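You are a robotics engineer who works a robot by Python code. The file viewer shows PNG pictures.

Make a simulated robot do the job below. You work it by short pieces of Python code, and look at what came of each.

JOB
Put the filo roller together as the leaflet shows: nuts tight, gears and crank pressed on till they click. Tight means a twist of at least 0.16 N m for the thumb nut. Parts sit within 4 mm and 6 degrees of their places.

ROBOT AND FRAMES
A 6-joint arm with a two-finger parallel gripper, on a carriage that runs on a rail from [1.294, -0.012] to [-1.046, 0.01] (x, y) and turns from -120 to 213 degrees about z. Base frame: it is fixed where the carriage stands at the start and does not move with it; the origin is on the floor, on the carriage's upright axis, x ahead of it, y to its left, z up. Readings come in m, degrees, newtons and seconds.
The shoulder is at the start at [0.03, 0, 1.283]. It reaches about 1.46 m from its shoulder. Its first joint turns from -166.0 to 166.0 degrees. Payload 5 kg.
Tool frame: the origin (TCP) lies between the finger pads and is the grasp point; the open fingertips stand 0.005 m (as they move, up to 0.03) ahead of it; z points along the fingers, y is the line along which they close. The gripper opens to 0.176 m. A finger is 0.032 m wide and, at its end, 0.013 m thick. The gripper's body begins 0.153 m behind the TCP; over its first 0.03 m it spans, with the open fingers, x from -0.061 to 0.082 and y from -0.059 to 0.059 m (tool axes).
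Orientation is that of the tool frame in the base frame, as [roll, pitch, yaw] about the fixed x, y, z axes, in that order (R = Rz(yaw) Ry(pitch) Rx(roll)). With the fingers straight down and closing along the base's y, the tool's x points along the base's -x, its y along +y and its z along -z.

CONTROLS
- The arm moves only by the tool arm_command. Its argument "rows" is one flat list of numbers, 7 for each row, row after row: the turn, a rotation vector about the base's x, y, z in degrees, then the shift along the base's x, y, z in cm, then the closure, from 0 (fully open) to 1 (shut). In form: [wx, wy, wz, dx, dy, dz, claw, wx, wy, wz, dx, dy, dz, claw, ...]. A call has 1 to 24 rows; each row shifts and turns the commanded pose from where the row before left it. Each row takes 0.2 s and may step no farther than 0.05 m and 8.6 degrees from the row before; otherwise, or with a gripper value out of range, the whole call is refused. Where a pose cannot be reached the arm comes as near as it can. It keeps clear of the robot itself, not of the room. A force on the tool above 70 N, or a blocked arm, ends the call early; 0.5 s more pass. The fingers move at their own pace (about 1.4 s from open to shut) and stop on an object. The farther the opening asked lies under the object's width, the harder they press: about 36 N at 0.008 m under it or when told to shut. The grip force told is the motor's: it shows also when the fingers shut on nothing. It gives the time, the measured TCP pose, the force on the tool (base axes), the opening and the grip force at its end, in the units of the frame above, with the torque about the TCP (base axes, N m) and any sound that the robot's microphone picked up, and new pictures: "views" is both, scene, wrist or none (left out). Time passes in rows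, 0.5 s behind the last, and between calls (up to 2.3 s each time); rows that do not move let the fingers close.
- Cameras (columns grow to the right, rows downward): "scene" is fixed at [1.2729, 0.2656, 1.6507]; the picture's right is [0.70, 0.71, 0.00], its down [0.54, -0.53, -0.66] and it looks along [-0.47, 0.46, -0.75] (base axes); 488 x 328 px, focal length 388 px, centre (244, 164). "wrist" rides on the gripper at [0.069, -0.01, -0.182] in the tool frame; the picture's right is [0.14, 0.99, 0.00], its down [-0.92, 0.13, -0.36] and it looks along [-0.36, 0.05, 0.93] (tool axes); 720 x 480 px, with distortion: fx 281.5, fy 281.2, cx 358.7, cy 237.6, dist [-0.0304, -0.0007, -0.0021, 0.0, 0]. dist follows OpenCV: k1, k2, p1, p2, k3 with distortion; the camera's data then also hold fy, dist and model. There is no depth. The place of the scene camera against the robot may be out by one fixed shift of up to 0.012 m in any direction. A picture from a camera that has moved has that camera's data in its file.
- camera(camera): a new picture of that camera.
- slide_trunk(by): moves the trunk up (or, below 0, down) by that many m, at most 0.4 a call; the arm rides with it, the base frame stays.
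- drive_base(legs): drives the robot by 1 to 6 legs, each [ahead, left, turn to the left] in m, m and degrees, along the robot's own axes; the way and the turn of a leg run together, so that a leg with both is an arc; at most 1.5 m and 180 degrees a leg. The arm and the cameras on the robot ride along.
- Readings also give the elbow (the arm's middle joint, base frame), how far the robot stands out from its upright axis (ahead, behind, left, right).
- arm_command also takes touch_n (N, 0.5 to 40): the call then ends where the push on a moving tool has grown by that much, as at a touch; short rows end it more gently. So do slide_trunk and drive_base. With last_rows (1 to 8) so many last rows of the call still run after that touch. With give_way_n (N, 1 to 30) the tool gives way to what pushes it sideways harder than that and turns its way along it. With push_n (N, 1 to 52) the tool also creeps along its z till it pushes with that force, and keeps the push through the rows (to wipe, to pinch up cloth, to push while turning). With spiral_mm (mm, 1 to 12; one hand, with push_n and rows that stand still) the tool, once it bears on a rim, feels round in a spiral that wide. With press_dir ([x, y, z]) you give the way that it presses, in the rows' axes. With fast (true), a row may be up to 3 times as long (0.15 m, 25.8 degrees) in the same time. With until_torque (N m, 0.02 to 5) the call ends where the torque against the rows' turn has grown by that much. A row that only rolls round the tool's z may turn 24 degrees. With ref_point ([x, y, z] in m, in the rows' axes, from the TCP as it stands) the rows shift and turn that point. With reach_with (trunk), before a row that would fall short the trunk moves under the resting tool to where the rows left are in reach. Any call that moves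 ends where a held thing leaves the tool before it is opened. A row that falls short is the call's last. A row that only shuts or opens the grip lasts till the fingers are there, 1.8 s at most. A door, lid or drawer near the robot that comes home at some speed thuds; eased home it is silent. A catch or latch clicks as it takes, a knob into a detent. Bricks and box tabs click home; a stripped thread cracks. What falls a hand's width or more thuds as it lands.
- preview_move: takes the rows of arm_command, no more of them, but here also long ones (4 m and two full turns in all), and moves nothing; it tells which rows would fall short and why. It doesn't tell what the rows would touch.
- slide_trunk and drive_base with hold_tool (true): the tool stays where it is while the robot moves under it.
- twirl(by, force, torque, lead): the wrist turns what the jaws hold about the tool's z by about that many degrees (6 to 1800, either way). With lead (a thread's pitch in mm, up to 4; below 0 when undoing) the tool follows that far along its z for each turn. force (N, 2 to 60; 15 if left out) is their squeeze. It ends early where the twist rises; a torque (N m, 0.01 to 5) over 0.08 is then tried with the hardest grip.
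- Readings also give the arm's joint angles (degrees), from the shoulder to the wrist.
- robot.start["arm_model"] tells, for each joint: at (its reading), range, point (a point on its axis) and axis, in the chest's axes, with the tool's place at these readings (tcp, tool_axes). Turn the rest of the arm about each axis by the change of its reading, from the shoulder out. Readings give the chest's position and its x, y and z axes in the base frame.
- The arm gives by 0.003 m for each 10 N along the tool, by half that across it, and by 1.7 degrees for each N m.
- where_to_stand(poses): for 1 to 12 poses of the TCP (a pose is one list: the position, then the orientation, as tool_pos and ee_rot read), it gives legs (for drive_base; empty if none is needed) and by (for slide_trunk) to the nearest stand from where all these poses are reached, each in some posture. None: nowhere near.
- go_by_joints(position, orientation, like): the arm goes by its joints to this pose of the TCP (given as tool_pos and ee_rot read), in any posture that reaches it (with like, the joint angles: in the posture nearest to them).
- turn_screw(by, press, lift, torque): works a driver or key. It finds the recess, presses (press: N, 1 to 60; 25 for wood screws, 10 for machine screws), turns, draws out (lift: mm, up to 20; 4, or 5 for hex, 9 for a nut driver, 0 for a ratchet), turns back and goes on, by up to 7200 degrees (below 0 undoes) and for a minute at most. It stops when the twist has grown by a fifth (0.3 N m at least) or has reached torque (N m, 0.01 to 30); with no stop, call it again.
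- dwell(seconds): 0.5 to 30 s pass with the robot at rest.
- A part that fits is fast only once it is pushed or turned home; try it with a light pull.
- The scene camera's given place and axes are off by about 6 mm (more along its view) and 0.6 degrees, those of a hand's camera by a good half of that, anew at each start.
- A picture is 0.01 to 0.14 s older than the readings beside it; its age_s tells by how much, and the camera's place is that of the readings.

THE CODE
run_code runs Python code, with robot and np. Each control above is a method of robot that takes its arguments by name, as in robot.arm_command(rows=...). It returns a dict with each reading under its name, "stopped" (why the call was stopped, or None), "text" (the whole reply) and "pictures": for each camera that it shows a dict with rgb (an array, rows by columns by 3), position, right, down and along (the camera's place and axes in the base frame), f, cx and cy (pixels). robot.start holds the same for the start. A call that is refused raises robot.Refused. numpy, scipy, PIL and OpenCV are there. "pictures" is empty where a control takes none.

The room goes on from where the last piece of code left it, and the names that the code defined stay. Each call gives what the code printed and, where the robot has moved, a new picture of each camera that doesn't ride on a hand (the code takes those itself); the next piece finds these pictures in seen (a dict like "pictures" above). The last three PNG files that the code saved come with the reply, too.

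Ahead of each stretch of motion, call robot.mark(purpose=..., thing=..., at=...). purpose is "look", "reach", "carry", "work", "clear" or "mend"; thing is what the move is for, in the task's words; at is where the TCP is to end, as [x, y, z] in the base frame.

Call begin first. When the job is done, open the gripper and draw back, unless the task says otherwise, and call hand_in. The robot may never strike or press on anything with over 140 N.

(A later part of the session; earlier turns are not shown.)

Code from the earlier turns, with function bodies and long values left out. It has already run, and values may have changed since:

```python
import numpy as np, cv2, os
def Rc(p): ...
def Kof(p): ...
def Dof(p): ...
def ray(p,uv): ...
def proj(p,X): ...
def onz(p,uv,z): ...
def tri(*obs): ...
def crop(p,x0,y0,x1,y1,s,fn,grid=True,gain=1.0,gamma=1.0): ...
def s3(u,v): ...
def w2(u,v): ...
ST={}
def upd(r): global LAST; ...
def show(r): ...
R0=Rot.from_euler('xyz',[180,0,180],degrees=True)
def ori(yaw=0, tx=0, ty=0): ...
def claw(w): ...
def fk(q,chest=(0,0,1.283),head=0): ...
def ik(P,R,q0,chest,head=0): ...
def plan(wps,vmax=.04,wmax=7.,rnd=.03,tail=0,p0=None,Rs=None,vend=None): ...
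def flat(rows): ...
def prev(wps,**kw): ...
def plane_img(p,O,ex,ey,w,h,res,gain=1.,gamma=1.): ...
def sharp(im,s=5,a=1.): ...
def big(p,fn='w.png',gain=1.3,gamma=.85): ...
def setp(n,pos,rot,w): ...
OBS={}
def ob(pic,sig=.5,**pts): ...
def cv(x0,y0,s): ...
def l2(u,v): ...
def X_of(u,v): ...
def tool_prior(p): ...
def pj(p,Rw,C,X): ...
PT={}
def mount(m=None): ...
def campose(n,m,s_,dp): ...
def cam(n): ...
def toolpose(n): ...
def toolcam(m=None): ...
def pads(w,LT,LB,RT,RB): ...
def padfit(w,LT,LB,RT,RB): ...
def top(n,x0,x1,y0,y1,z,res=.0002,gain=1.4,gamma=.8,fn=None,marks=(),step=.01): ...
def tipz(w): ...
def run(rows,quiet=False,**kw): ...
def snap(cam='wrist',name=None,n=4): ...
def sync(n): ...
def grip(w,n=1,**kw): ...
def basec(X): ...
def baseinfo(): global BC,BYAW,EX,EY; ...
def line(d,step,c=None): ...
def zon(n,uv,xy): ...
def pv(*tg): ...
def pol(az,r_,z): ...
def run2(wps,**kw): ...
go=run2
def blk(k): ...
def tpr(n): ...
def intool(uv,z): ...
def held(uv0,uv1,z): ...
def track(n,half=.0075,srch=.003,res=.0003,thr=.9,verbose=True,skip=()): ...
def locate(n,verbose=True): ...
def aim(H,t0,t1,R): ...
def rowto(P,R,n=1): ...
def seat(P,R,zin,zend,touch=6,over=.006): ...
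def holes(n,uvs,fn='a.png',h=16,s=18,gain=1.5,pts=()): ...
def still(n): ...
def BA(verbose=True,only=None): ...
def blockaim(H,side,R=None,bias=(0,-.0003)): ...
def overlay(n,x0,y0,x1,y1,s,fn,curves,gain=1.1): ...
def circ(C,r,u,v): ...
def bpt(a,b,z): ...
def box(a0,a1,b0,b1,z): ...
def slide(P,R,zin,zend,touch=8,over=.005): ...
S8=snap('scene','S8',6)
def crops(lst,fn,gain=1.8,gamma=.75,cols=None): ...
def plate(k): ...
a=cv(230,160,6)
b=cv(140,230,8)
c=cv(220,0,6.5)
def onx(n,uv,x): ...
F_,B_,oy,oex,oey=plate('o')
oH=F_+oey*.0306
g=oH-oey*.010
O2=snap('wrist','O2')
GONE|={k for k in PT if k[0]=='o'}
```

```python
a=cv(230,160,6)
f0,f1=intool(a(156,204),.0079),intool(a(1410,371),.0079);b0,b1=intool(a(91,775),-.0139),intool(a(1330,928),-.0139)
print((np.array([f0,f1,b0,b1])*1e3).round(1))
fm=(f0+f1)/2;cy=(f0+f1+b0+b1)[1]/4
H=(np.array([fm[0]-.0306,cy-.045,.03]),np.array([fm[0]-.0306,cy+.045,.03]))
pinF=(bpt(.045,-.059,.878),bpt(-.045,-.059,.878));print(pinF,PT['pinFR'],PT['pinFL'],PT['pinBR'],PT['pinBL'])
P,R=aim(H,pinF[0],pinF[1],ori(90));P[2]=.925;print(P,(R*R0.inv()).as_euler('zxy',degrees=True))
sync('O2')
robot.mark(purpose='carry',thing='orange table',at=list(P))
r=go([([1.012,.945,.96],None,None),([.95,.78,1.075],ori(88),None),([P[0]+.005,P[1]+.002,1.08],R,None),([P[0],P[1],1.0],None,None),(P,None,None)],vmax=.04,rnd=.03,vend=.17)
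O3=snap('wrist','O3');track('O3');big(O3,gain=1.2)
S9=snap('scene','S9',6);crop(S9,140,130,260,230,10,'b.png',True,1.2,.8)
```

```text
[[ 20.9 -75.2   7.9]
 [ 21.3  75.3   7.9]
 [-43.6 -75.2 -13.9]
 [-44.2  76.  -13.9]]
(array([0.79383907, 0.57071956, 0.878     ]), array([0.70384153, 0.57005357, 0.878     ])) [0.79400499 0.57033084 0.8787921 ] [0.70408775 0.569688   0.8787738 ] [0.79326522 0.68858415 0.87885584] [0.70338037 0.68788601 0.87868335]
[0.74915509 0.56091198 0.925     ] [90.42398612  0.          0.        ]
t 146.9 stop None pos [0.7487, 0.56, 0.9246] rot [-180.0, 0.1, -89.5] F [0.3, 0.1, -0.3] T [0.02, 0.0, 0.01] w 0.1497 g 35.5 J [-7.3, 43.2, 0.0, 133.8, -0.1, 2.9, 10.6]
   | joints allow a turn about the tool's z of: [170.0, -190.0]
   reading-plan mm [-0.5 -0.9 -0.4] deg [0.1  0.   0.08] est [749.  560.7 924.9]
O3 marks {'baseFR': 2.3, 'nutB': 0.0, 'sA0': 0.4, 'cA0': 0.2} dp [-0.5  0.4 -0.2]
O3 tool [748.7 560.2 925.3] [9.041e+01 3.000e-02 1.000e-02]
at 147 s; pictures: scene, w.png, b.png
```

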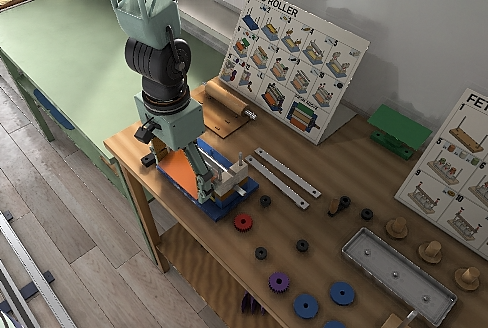

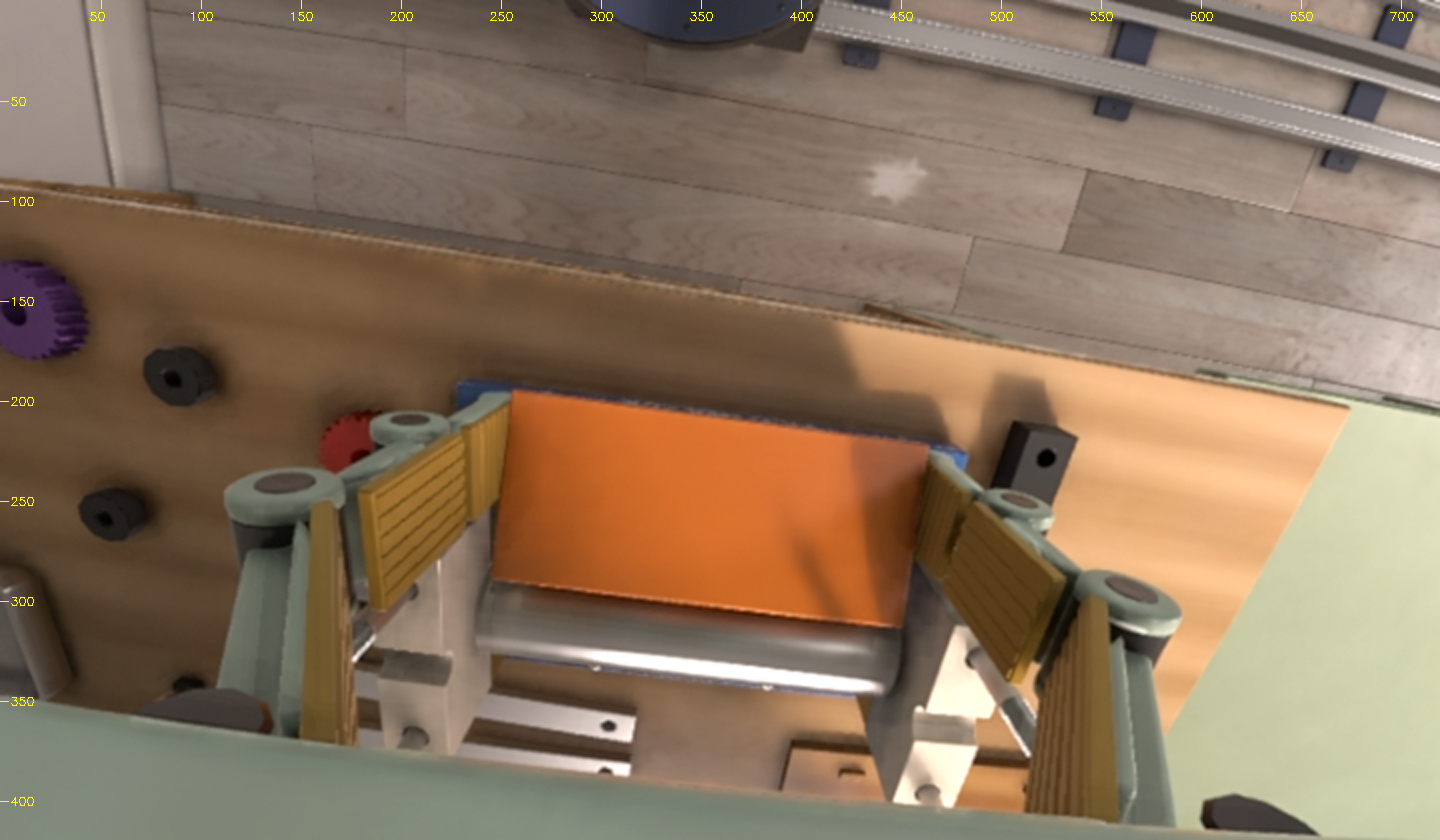

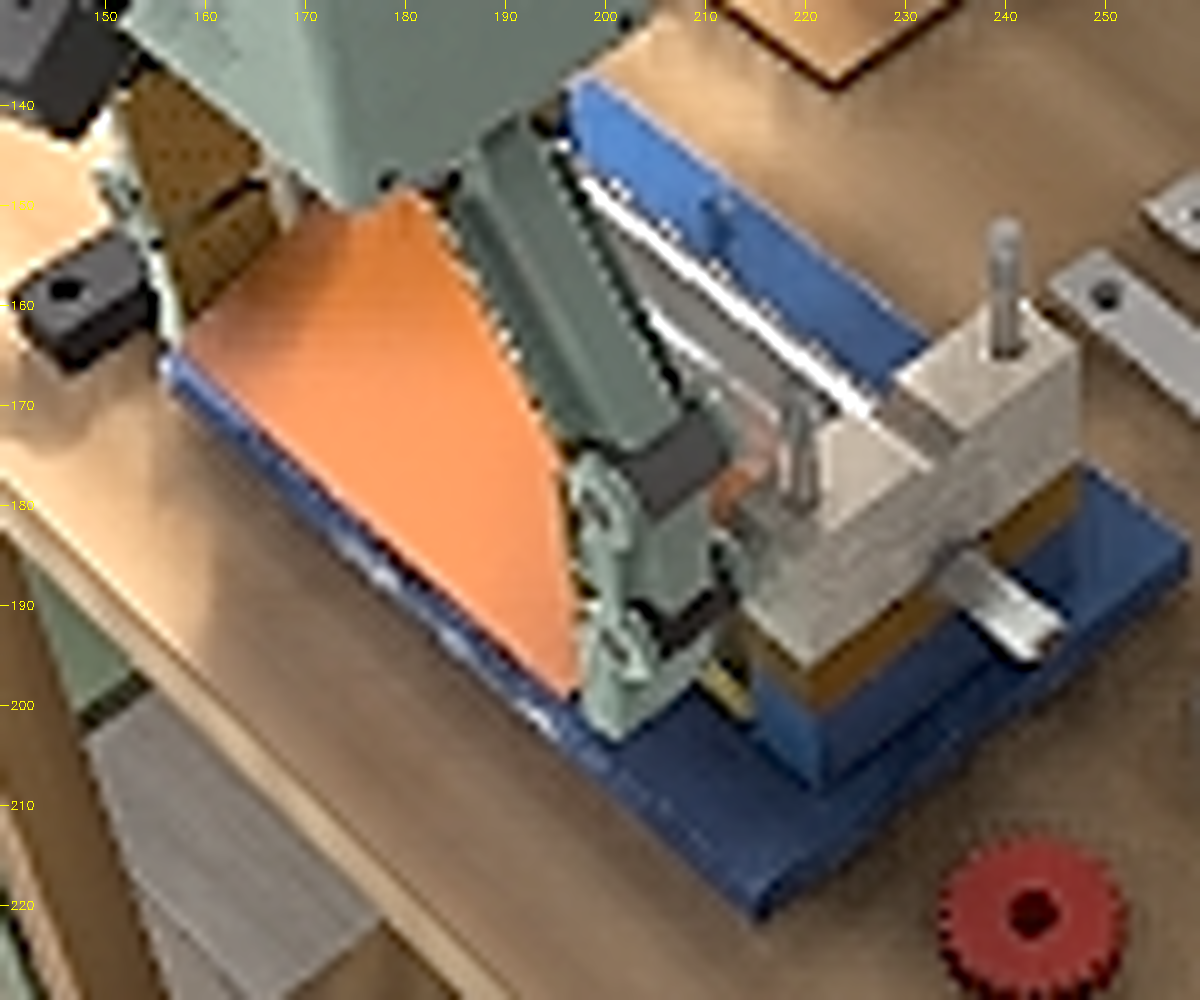

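```python
robot.mark(purpose='carry',thing='orange table',at=[P[0],P[1],.901])
r=upd(robot.slide_trunk(by=-.13,hold_tool=True));show(r);ch=np.array(r['chest position']);print(ch,r['elbow'])
O4=snap('wrist','O4');track('O4')
crops([(n,230,180,480,330,3) for n in('O2','O4')],'a.png',gain=1.2,gamma=.9)
```

```text
t 149.4 stop None pos [0.7474, 0.5594, 0.9265] rot [-180.0, 0.1, -89.5] F [0.7, -0.1, -0.6] T [0.0, 0.02, -0.01] w 0.1497 g 35.5 J [-7.4, 29.9, 0.0, 132.6, -0.1, 17.4, 10.6]
[ 0.8533 -0.0066  1.1537] [0.7825, 0.381, 1.6927]
O4 marks {'baseFR': 2.0, 'nutB': 0.6, 'sA0': 0.6, 'cA0': 0.4} dp [ 0.4  0.  -0.1]
O4 tool [748.3 560.4 925.9] [9.041e+01 7.000e-02 1.000e-02]
at 149 s; pictures: scene, a.png
```

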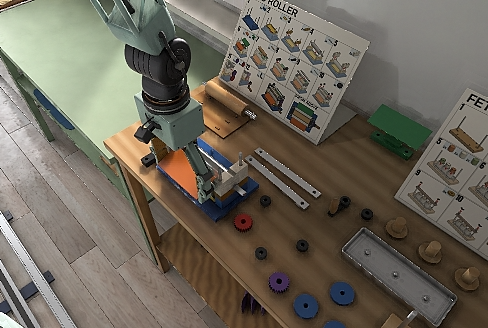

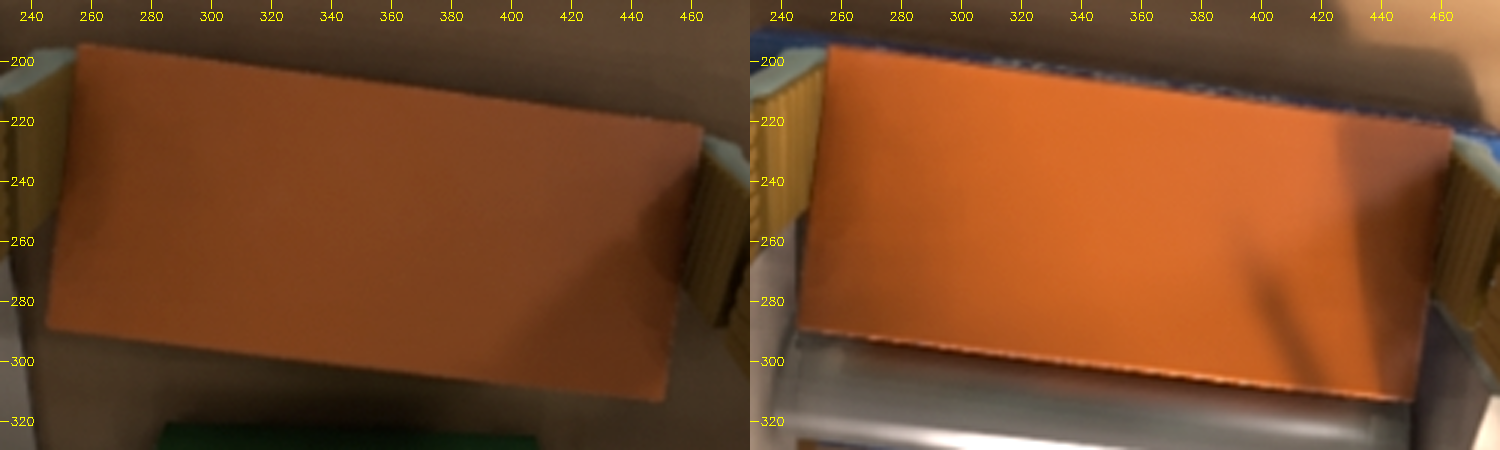

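```python
sync('O4')
rows=rowto([P[0],P[1],.918],R,2)+line([0,0,-.022],.002)
r=run(rows,touch_n=6)
O5=snap('wrist','O5');track('O5')
crops([(n,230,180,480,330,3) for n in('O2','O5')],'a.png',gain=1.2,gamma=.9)
```

```text
t 152.1 stop stopped in row 11: the force on the tool changed by as much as was asked; the commanded pose now lies on the row's line, as far along as the tool got pos [0.7504, 0.5601, 0.902] rot [-179.9, 0.0, -89.5] F [-1.1, 0.4, -0.8] T [-0.02, -0.03, -0.01] w 0.1497 g 35.3 J [-7.3, 32.2, 0.0, 133.1, -0.3, 14.7, 10.6]
   | joints allow a turn about the tool's z of: [160.0, -180.0]
   | stopped in row 11: the force on the tool changed by as much as was asked; the commanded pose now lies on the row's line, as far along as the tool got
   reading-plan mm [ 1.2 -0.8  6. ] deg [ 0.   -0.1   0.08] est [750.4 560.1 902. ]
O5 marks {'baseFR': 2.2, 'nutB': 0.4, 'cA0': 0.5} dp [-0.3  0.4  0.4]
O5 tool [749.8 560.5 902.1] [ 9.044e+01  2.000e-02 -6.000e-02]
at 152 s; pictures: scene, a.png
```

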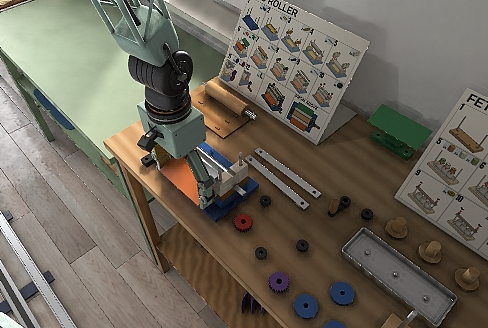

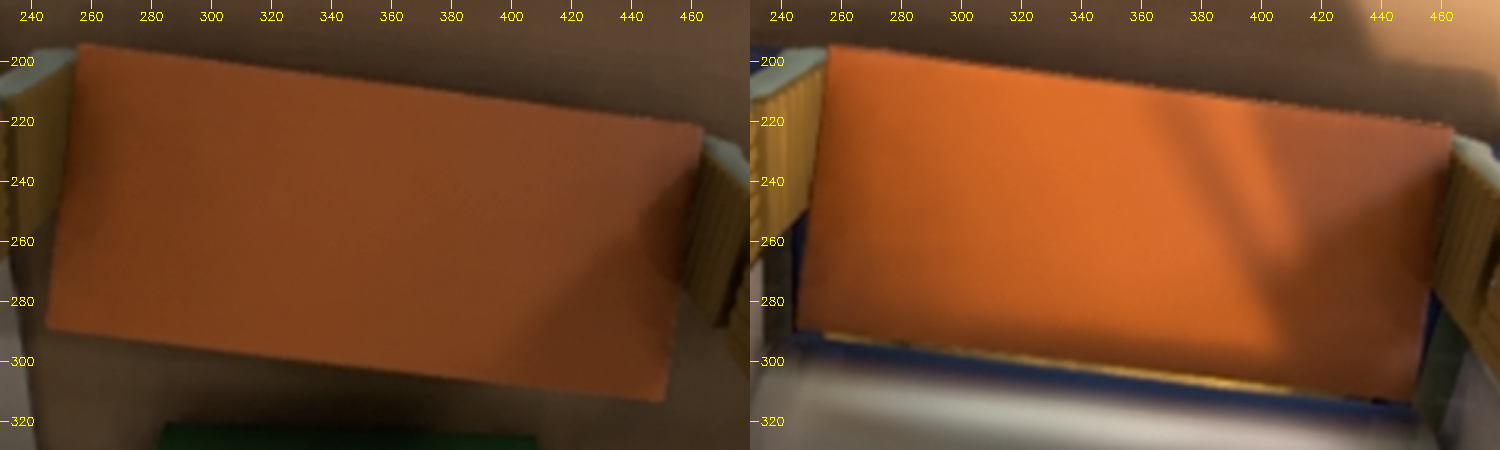

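```python
gF,gB,gy,gex,gey=plate('g');gH=(PT['gH0']+PT['gH1'])/2;print(gy,gH,gF,gB)
Rg=ori(90+gy,14);gg=np.array([1.023,1.089,.9409])
sync('O5')
robot.mark(purpose='clear',thing='orange table',at=[.75,.56,1.03])
grip(.160,quiet=True)
hv=np.array([1.007,1.076,.978])
robot.mark(purpose='reach',thing='green table',at=list(hv))
r=go([([.7498,.558,1.06],None,None),([.99,.88,1.06],Rg,claw(.158)),([1.003,1.03,1.015],None,None),(hv,None,None)],vmax=.045,rnd=.035,vend=.2)
G1=snap('wrist','G1');track('G1');big(G1,gain=1.8)
S10=snap('scene','S10',6);crop(S10,320,20,470,190,7,'b.png',True,1.2,.8);print(r['elbow'])
```

```text
-0.20418553929979308 [1.02277223 1.07092738 0.86355507] [1.02213186 1.03670183 0.91862818] [1.02418758 1.10179734 0.94116182]
t 157.5 stop None pos [1.0059, 1.075, 0.9783] rot [179.9, 13.6, -90.2] F [0.4, 0.2, -0.3] T [-0.02, 0.02, 0.01] w 0.1584 g 0.1 J [12.5, 54.5, 0.0, 65.0, 3.0, 47.2, -10.6]
   | joints allow a turn about the tool's z of: [180.0, -160.0]
   reading-plan mm [-1.1 -1.   0.3] deg [-0.4   0.05  0.02] est [1006.7 1075.8  978.1]
G1 marks {'gFL': 0.1, 'gFR': 1.6} dp [-0.4 -0.3 -0.3]
G1 tool [1005.7 1075.3  977.7] [8.979e+01 1.373e+01 6.000e-02]
[0.9379, 0.5728, 1.493]
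at 157 s; pictures: scene, w.png, b.png
```

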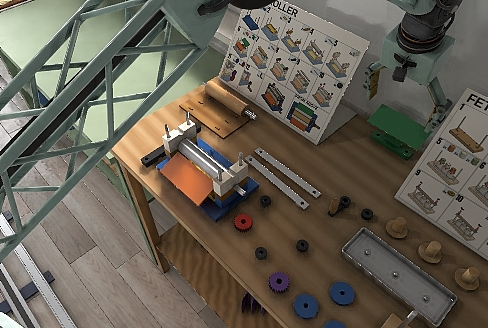

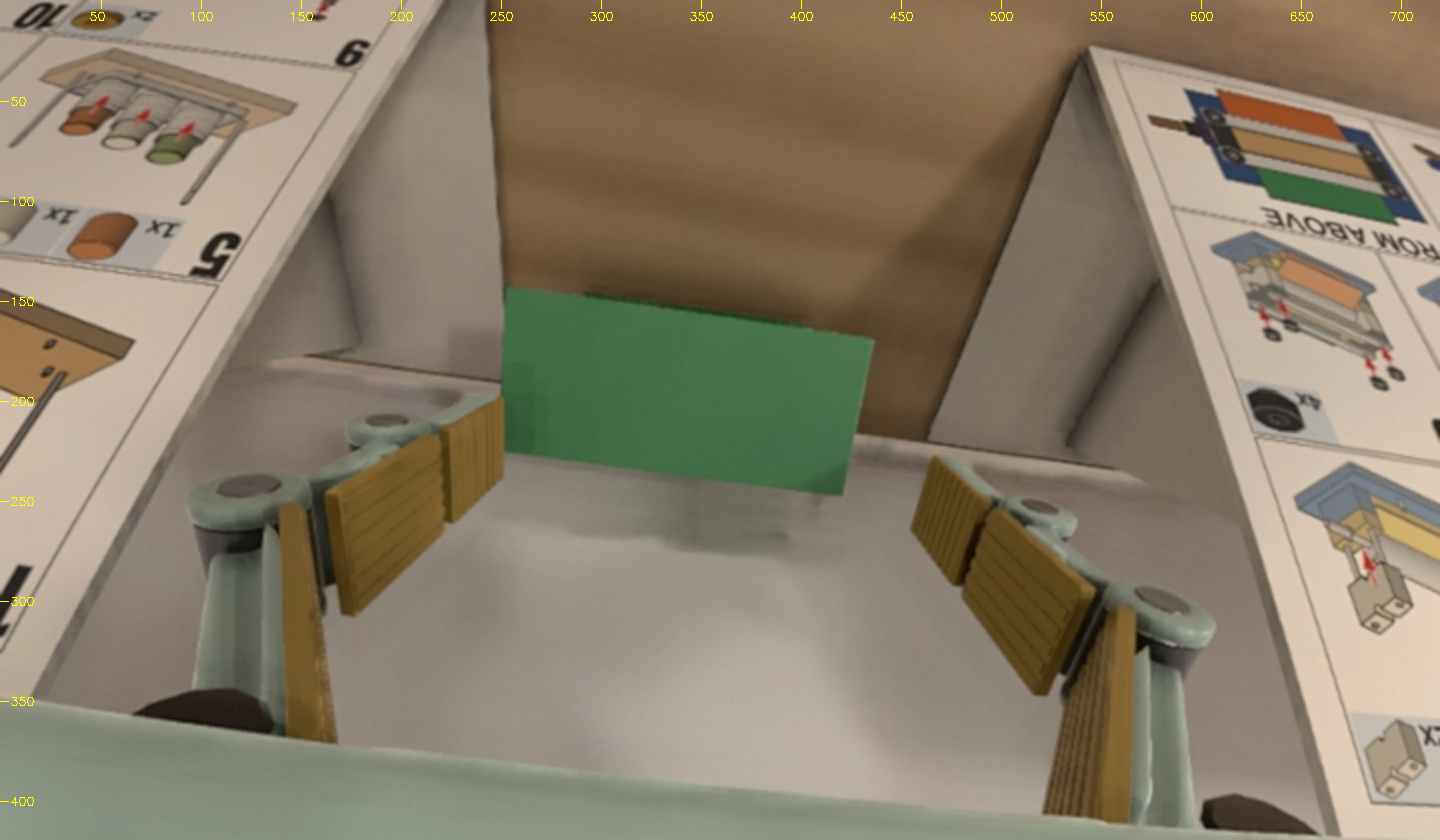

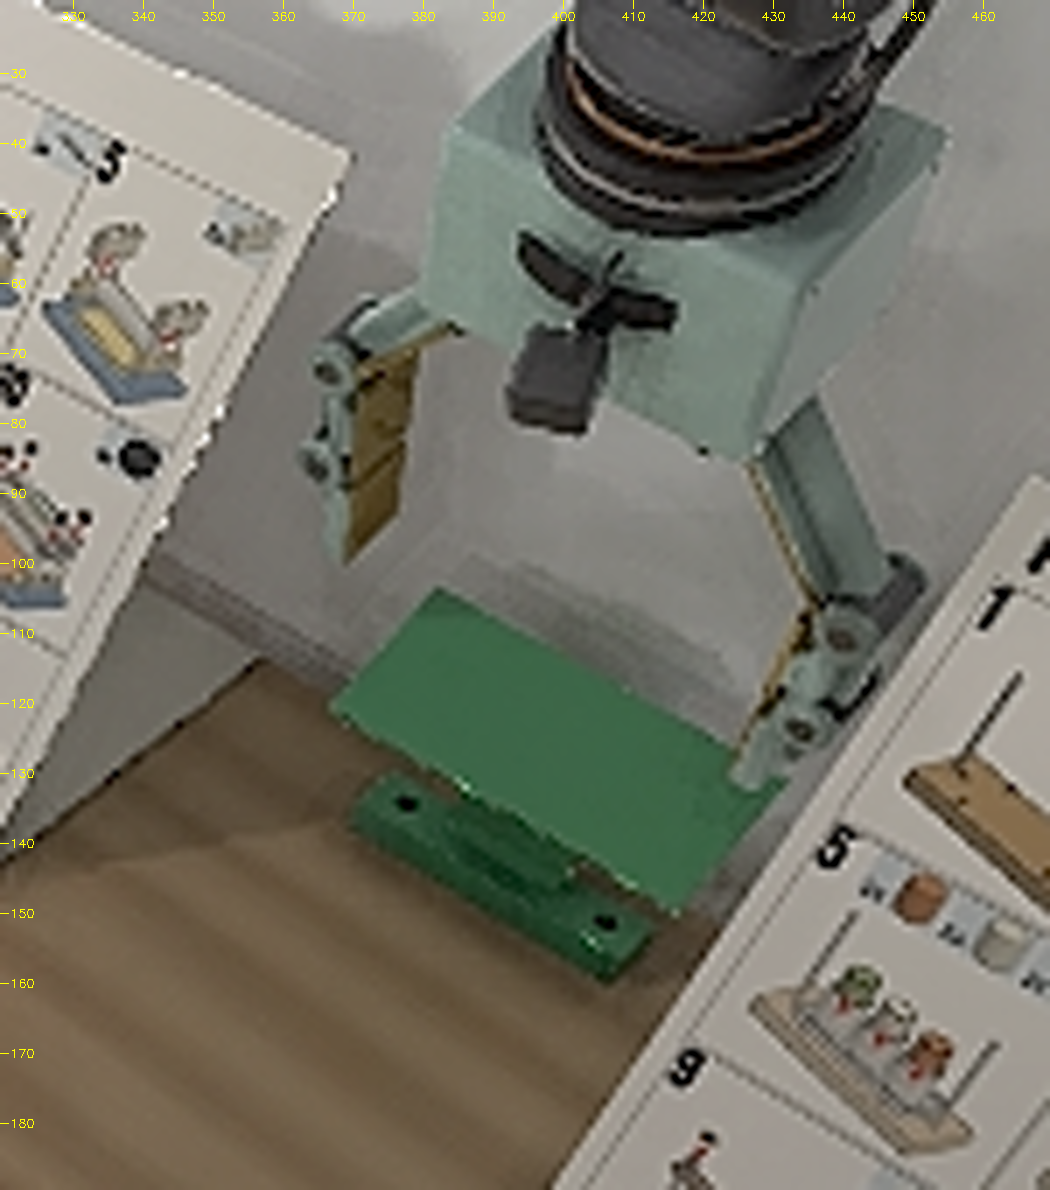

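```python
crop(G1,235,130,455,260,6,'a.png',True,2,.8)
print('panel back edge',[onx('G1',uv,1.1235) for uv in(w2(445,0),w2(230,365),w2(130,530),w2(40,700))])
print('panel front edge',[onx('G1',uv,1.1235) for uv in(w2(410,10),w2(200,345),w2(100,510),w2(10,660))])
zt=Rg.apply([0,0,1.]);xt=Rg.apply([1.,0,0])
for nm,P_ in(('C',[1.023,1.086,.953]),('g',gg)):
    k2=np.array(P_)+zt*(tipz(.158)-.095);print(nm,'k2 front',((k2+xt*.0185)*1e3).round(1),'outer x',1023+79+29.5)
```

```text
panel back edge [array([1123.5,  946.6,  886.6]), array([1123.5, 1026.5, 1026.5]), array([1123.5, 1045.5, 1063.5]), array([1123.5, 1061.3, 1091.7])]
panel front edge [array([1123.5,  951.8,  914.2]), array([1123.5, 1019.3, 1032. ]), array([1123.5, 1038.2, 1066.2]), array([1123.5, 1051. , 1090.9])]
C k2 front [1022.9 1048.1 1028.6] outer x 1131.5
g k2 front [1022.9 1051.1 1016.5] outer x 1131.5
at 157 s; pictures: a.png
```

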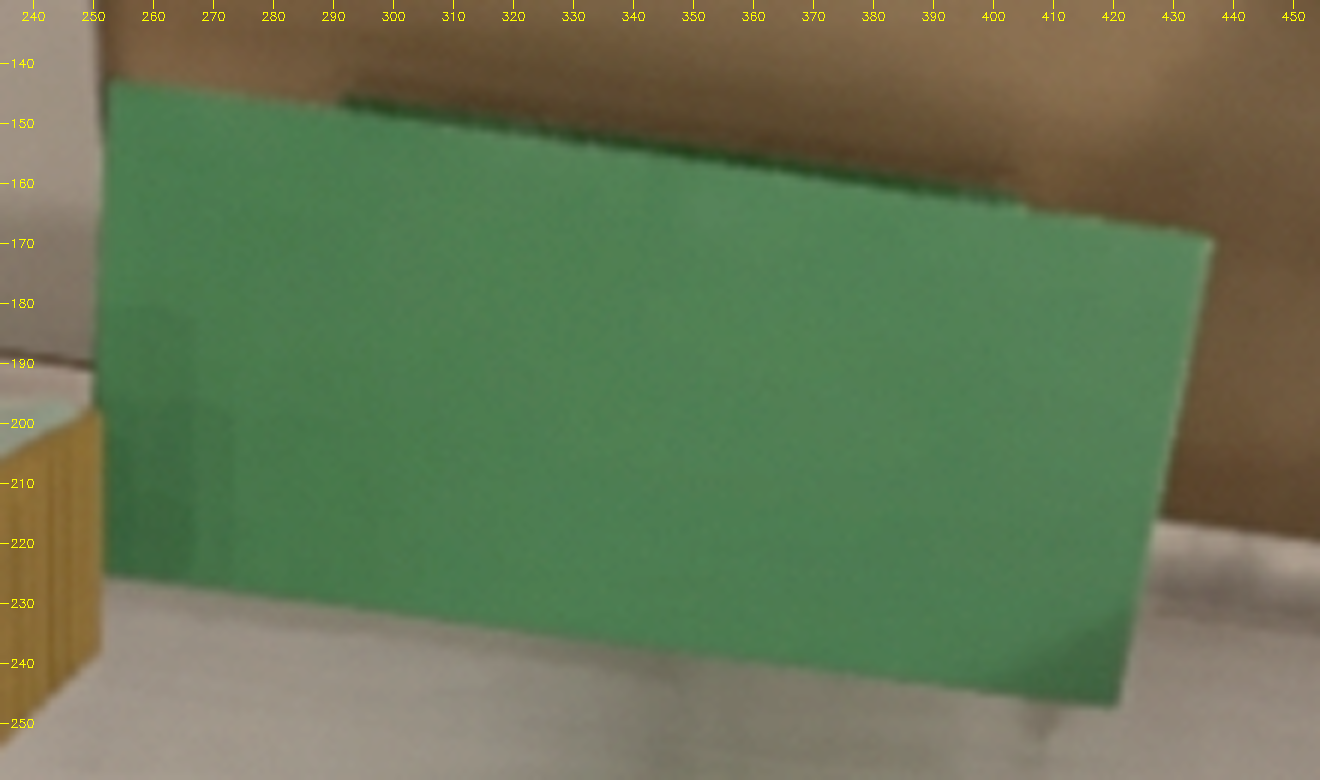

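```python
a=cv(235,130,6)
ob('G1',.5,gFR=a(108,78),gFL=a(1216,238),gBL=a(1119,708));BA(False);locate('G1')
gF,gB,gy,gex,gey=plate('g');gH=(PT['gH0']+PT['gH1'])/2;print(gy,gH,gF,gB)
sync('G1');gg[0]=(gF[0]+gB[0])/2
robot.mark(purpose='reach',thing='green table',at=list(gg))
r=go([([1.012,1.084,.966],Rg,None),([gg[0],1.087,.955],None,None),(gg,None,None)],vmax=.005,rnd=.005,vend=.5,touch_n=5)
if not r['stopped']:
    r=grip(.135)
G2=snap('wrist','G2');GONE|={k for k in PT if k[0]=='g'};locate('G2');big(G2,gain=1.8);crop(G2,230,120,490,300,5.5,'a.png',True,2,.8)
```

```text
mount mm [ 4.5  1.4 -4.7] deg [ 0.23 -0.02  0.08]
G1 marks {'gFL': 0.2, 'gFR': 0.2, 'gBL': 0.3} dp [-0.2 -0.4 -0.3]
G1 tool [1005.9 1075.3  977.7] [8.980e+01 1.373e+01 5.000e-02]
0.11555525443454791 [1.02287129 1.07112562 0.86353684] [1.02236004 1.03703726 0.91841194] [1.023641   1.1010165  0.94179593]
t 160.2 stop None pos [1.0236, 1.0908, 0.9412] rot [179.8, 14.3, -90.2] F [0.0, 0.0, -0.1] T [-0.02, -0.03, 0.01] w 0.1584 g 0.0 J [13.4, 57.5, 0.0, 63.0, 3.5, 45.5, -11.9]
   | joints allow a turn about the tool's z of: [180.0, -160.0]
   reading-plan mm [0.6 1.8 0.3] deg [0.3  0.14 0.05] est [1023.2 1089.4  941. ]
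t 160.9 stop None pos [1.0235, 1.0906, 0.9417] rot [179.7, 14.3, -90.2] F [0.3, -0.3, 0.5] T [0.04, -0.03, -0.02] w 0.1498 g 35.4 J [13.4, 57.5, 0.0, 63.0, 3.6, 45.5, -11.9]
   | mean force: [0.19, -0.05, 0.48]
   | joints allow a turn about the tool's z of: [180.0, -160.0]
   reading-plan mm [0.3 1.1 0.7] deg [0.23 0.2  0.06] est [1023.2 1089.7  941.2]
G2 tool [1023.5 1089.9  941.5] [8.981e+01 1.419e+01 8.000e-02]
at 161 s; pictures: scene, w.png, a.png
```

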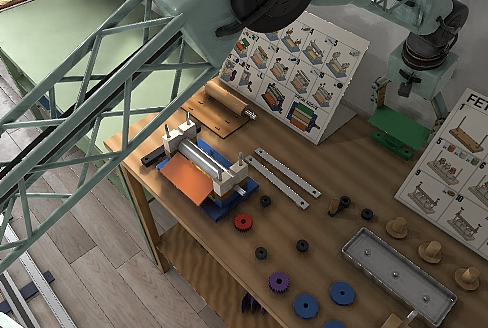

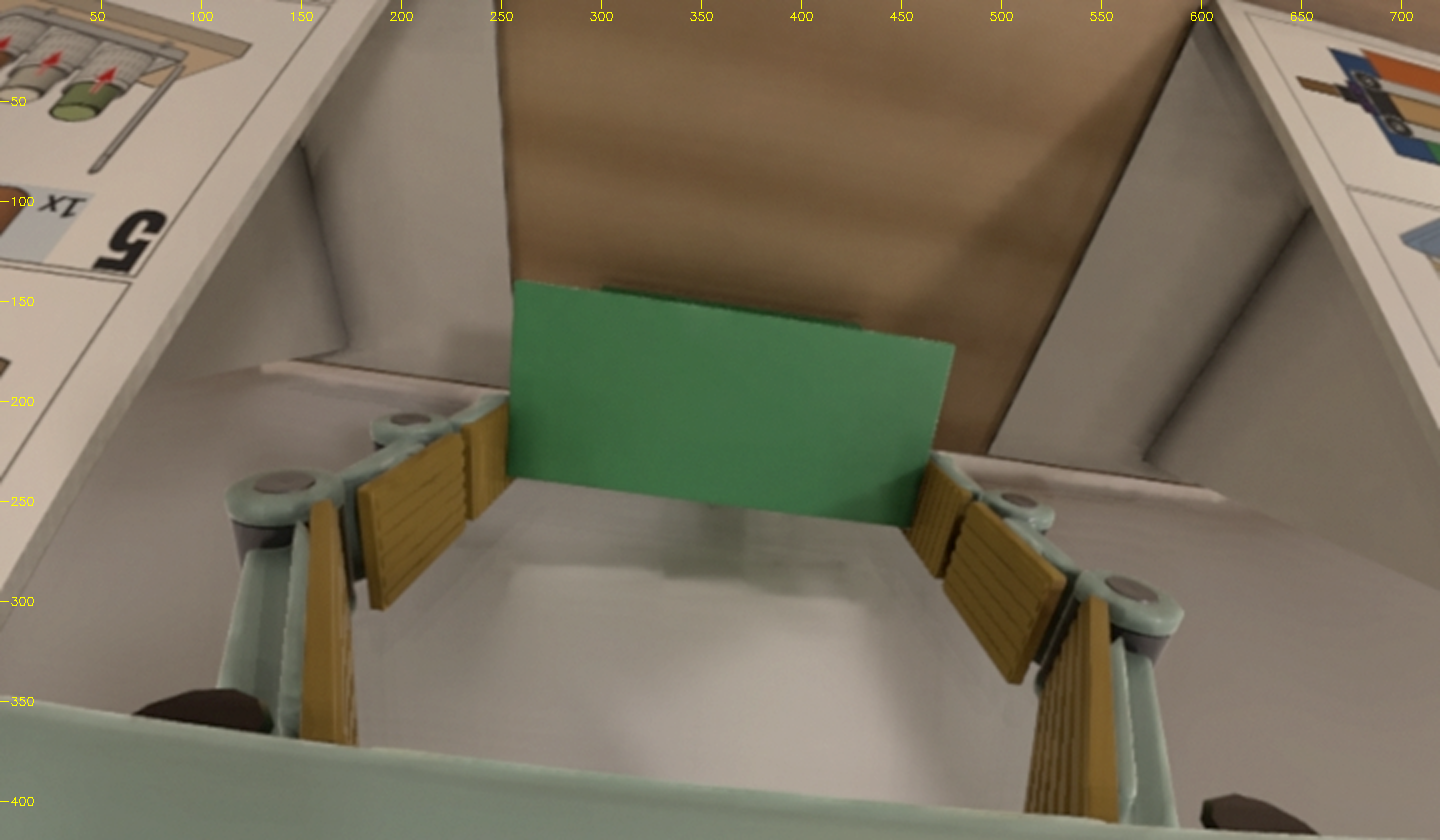

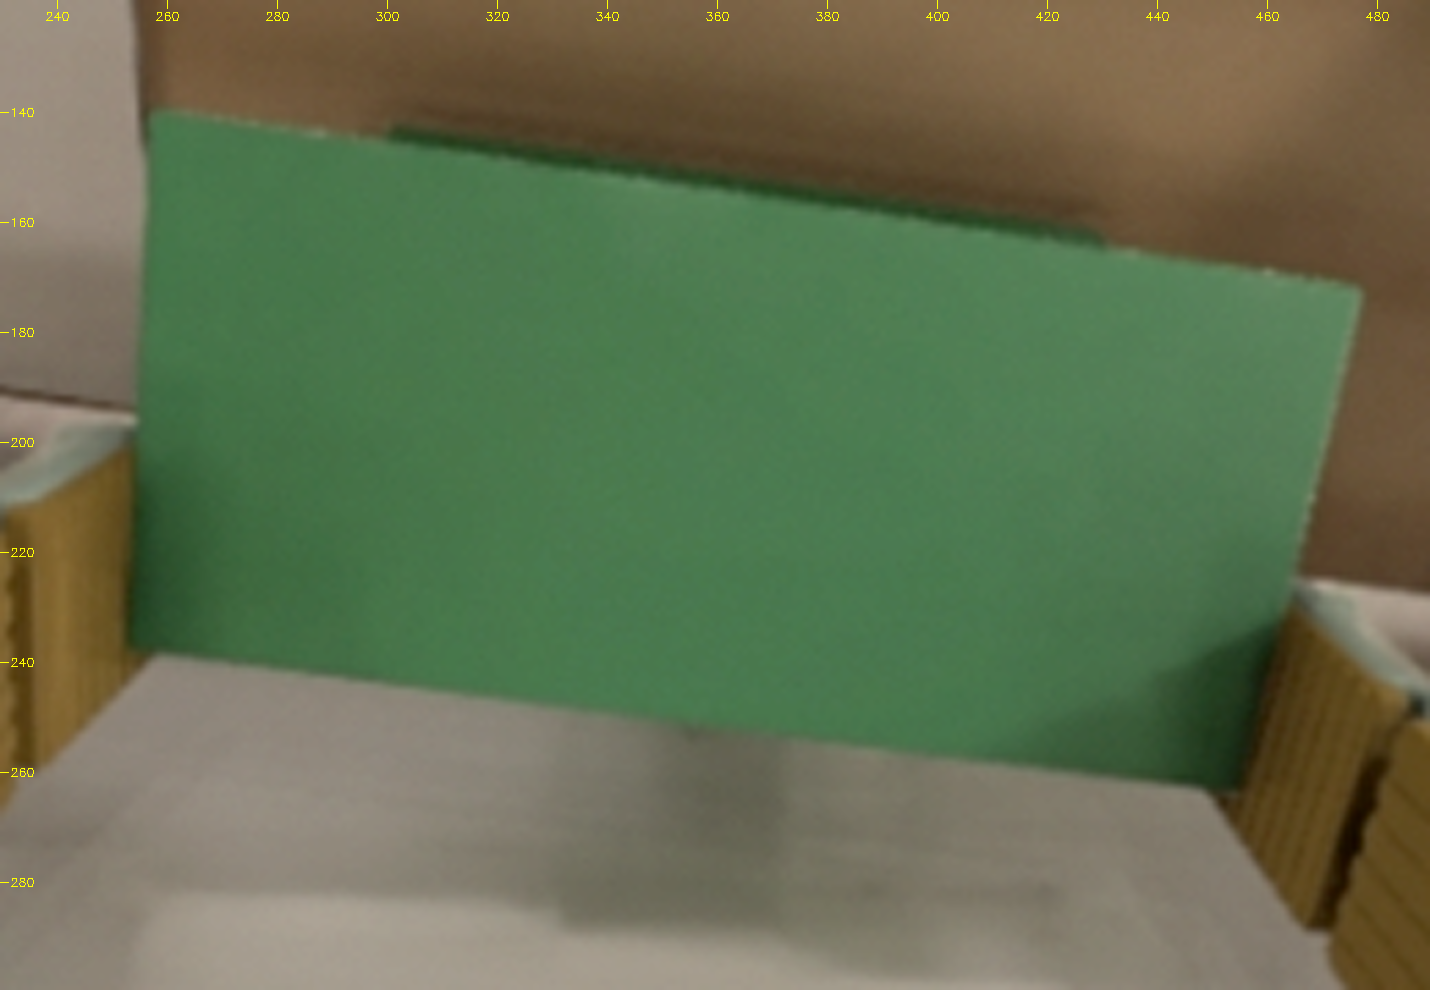

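```python
a=cv(230,120,5.5)
ob('G2',.4,gFR=a(151,109),gFL=a(1364,288),gBR=a(128,650),gBL=a(1241,793));locate('G2')
p_,R_=toolpose('G2')
Hg=[R_.inv().apply(np.r_[PT[k][:2],.848]-p_) for k in('gH1','gH0')];print(np.array(Hg)*1e3)
for k in('gFR','gFL','gBR','gBL'): OBS.pop(('G2',k))
pinB=(bpt(.045,.059,.878),bpt(-.045,.059,.878))
P,R=aim(Hg,pinB[0],pinB[1],R_);P[2]=p_[2]+.031+.009;print(P,(R*R0.inv()).as_euler('zxy',degrees=True))
zg=p_[2]
ST['p'],ST['R']=p_,R_
robot.mark(purpose='carry',thing='green table',at=list(P))
r=go([([1.021,1.089,.947],None,None),([1.003,1.085,.955],None,None),([1.0,1.0,1.02],None,None),([.99,.88,1.06],None,None),([.80,.76,1.09],R,None),([P[0],P[1]+.02,1.06],None,None),([P[0],P[1],1.01],None,None),(P,None,None)],vmax=.035,rnd=.02,vend=.17)
G3=snap('wrist','G3');track('G3');big(G3,gain=1.2)
S11=snap('scene','S11',6);crop(S11,160,100,280,210,10,'b.png',True,1.2,.8)
```

```text
G2 marks {'gFR': 0.6, 'gFL': 0.5, 'gBR': 1.0, 'gBL': 0.4} dp [-0.6  0.1  0.2]
G2 tool [1022.9 1090.   941.7] [8.983e+01 1.419e+01 7.000e-02]
[[ 41.28129676 -45.35341385  86.09160867]
 [ 41.25301524  44.95985037  86.28875265]]
[0.74780589 0.70725557 0.98167805] [90.4869097  14.1925797   0.23624053]
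t 163.4 stop stopped in row 11: the held thing left the tool; the commanded pose is now the measured one pos [0.9726, 0.8682, 1.0647] rot [179.7, 15.0, -90.4] F [-0.8, -1.0, -0.3] T [0.17, -0.15, 0.0] w 0.1352 g 0.1 J [12.7, 33.3, 0.0, 99.4, 4.8, 32.6, -12.7]
   | joints allow a turn about the tool's z of: [180.0, -160.0]
   | heard: thud
   | stopped in row 11: the held thing left the tool; the commanded pose is now the measured one
   reading-plan mm [224.8 160.9  83. ] deg [ 0.81  0.17 -0.8 ] est [ 972.6  868.2 1064.7]
G3 marks {'sA1': 1.6, 'nutD': 0.4} dp [ 0.6 -0.1  0.1]
G3 tool [ 973.   868.1 1065.2] [89.74 14.97  0.19]
at 163 s; pictures: scene, w.png, b.png
```

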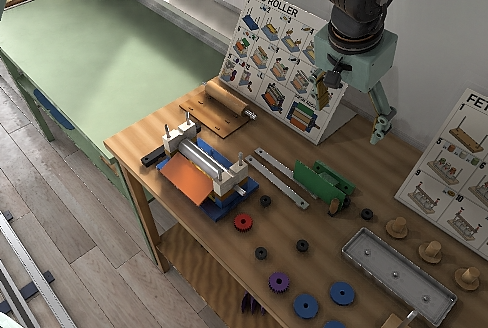

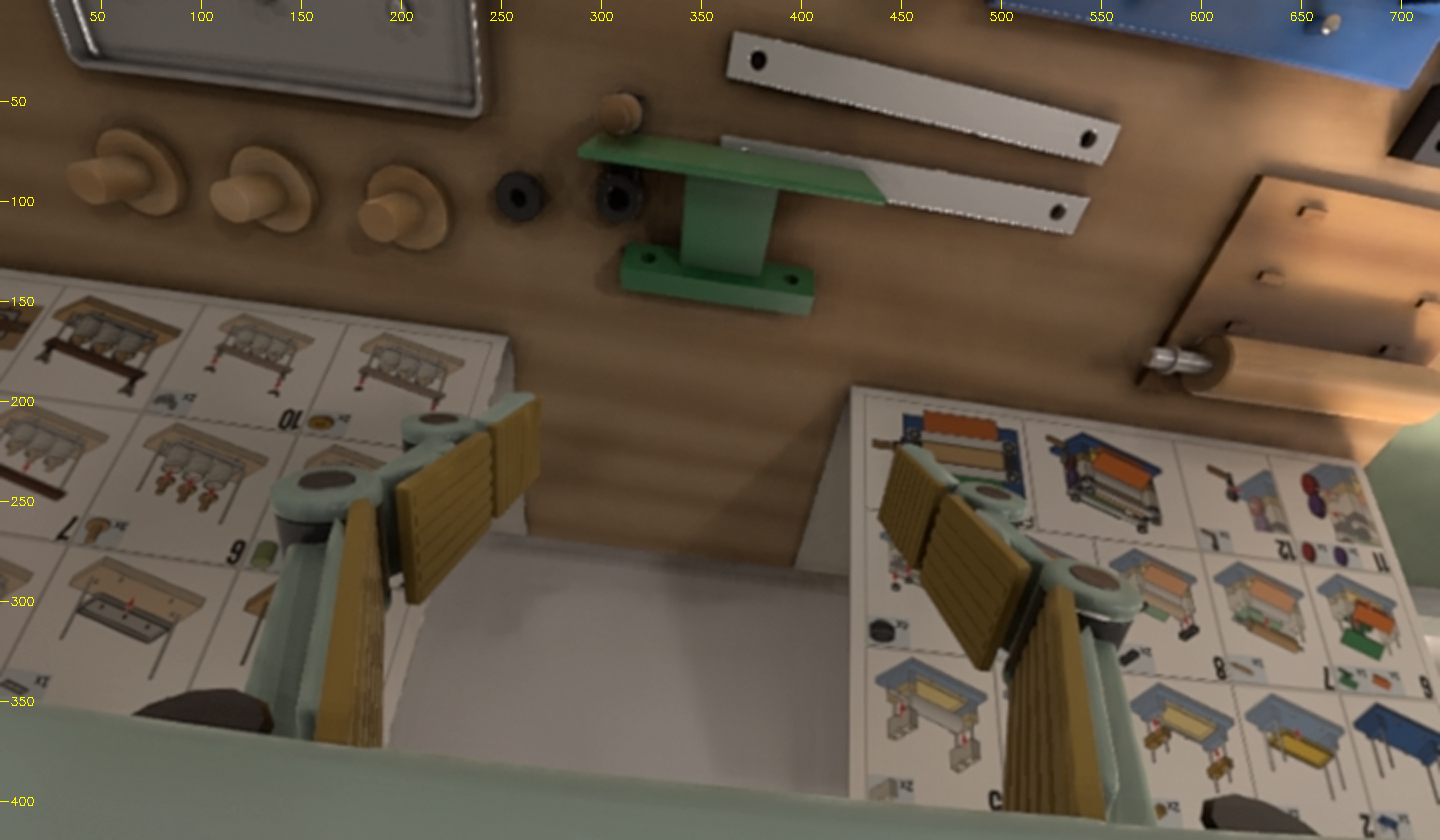

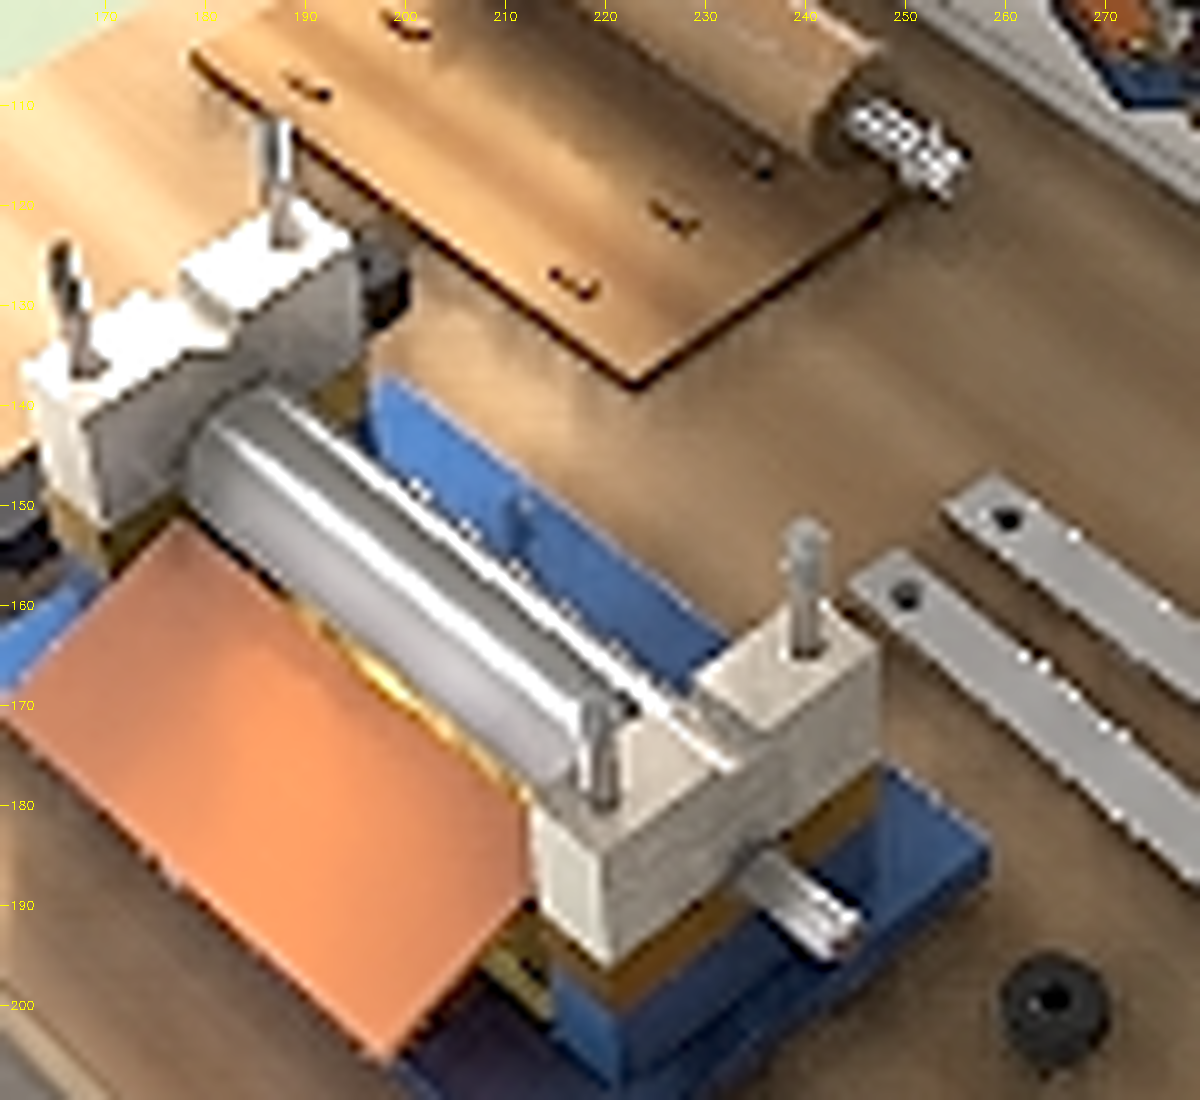

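```python
OBS.pop(('G3','sA1'),None)
crop(G3,240,10,460,170,6.5,'a.png',True,2,.8)
crop(S11,270,145,385,230,12,'b.png',True,1.7,.8)
crop(S8,270,145,385,230,12,'c.png',True,1.7,.8)
```

```text
at 163 s; pictures: a.png, b.png, c.png
```

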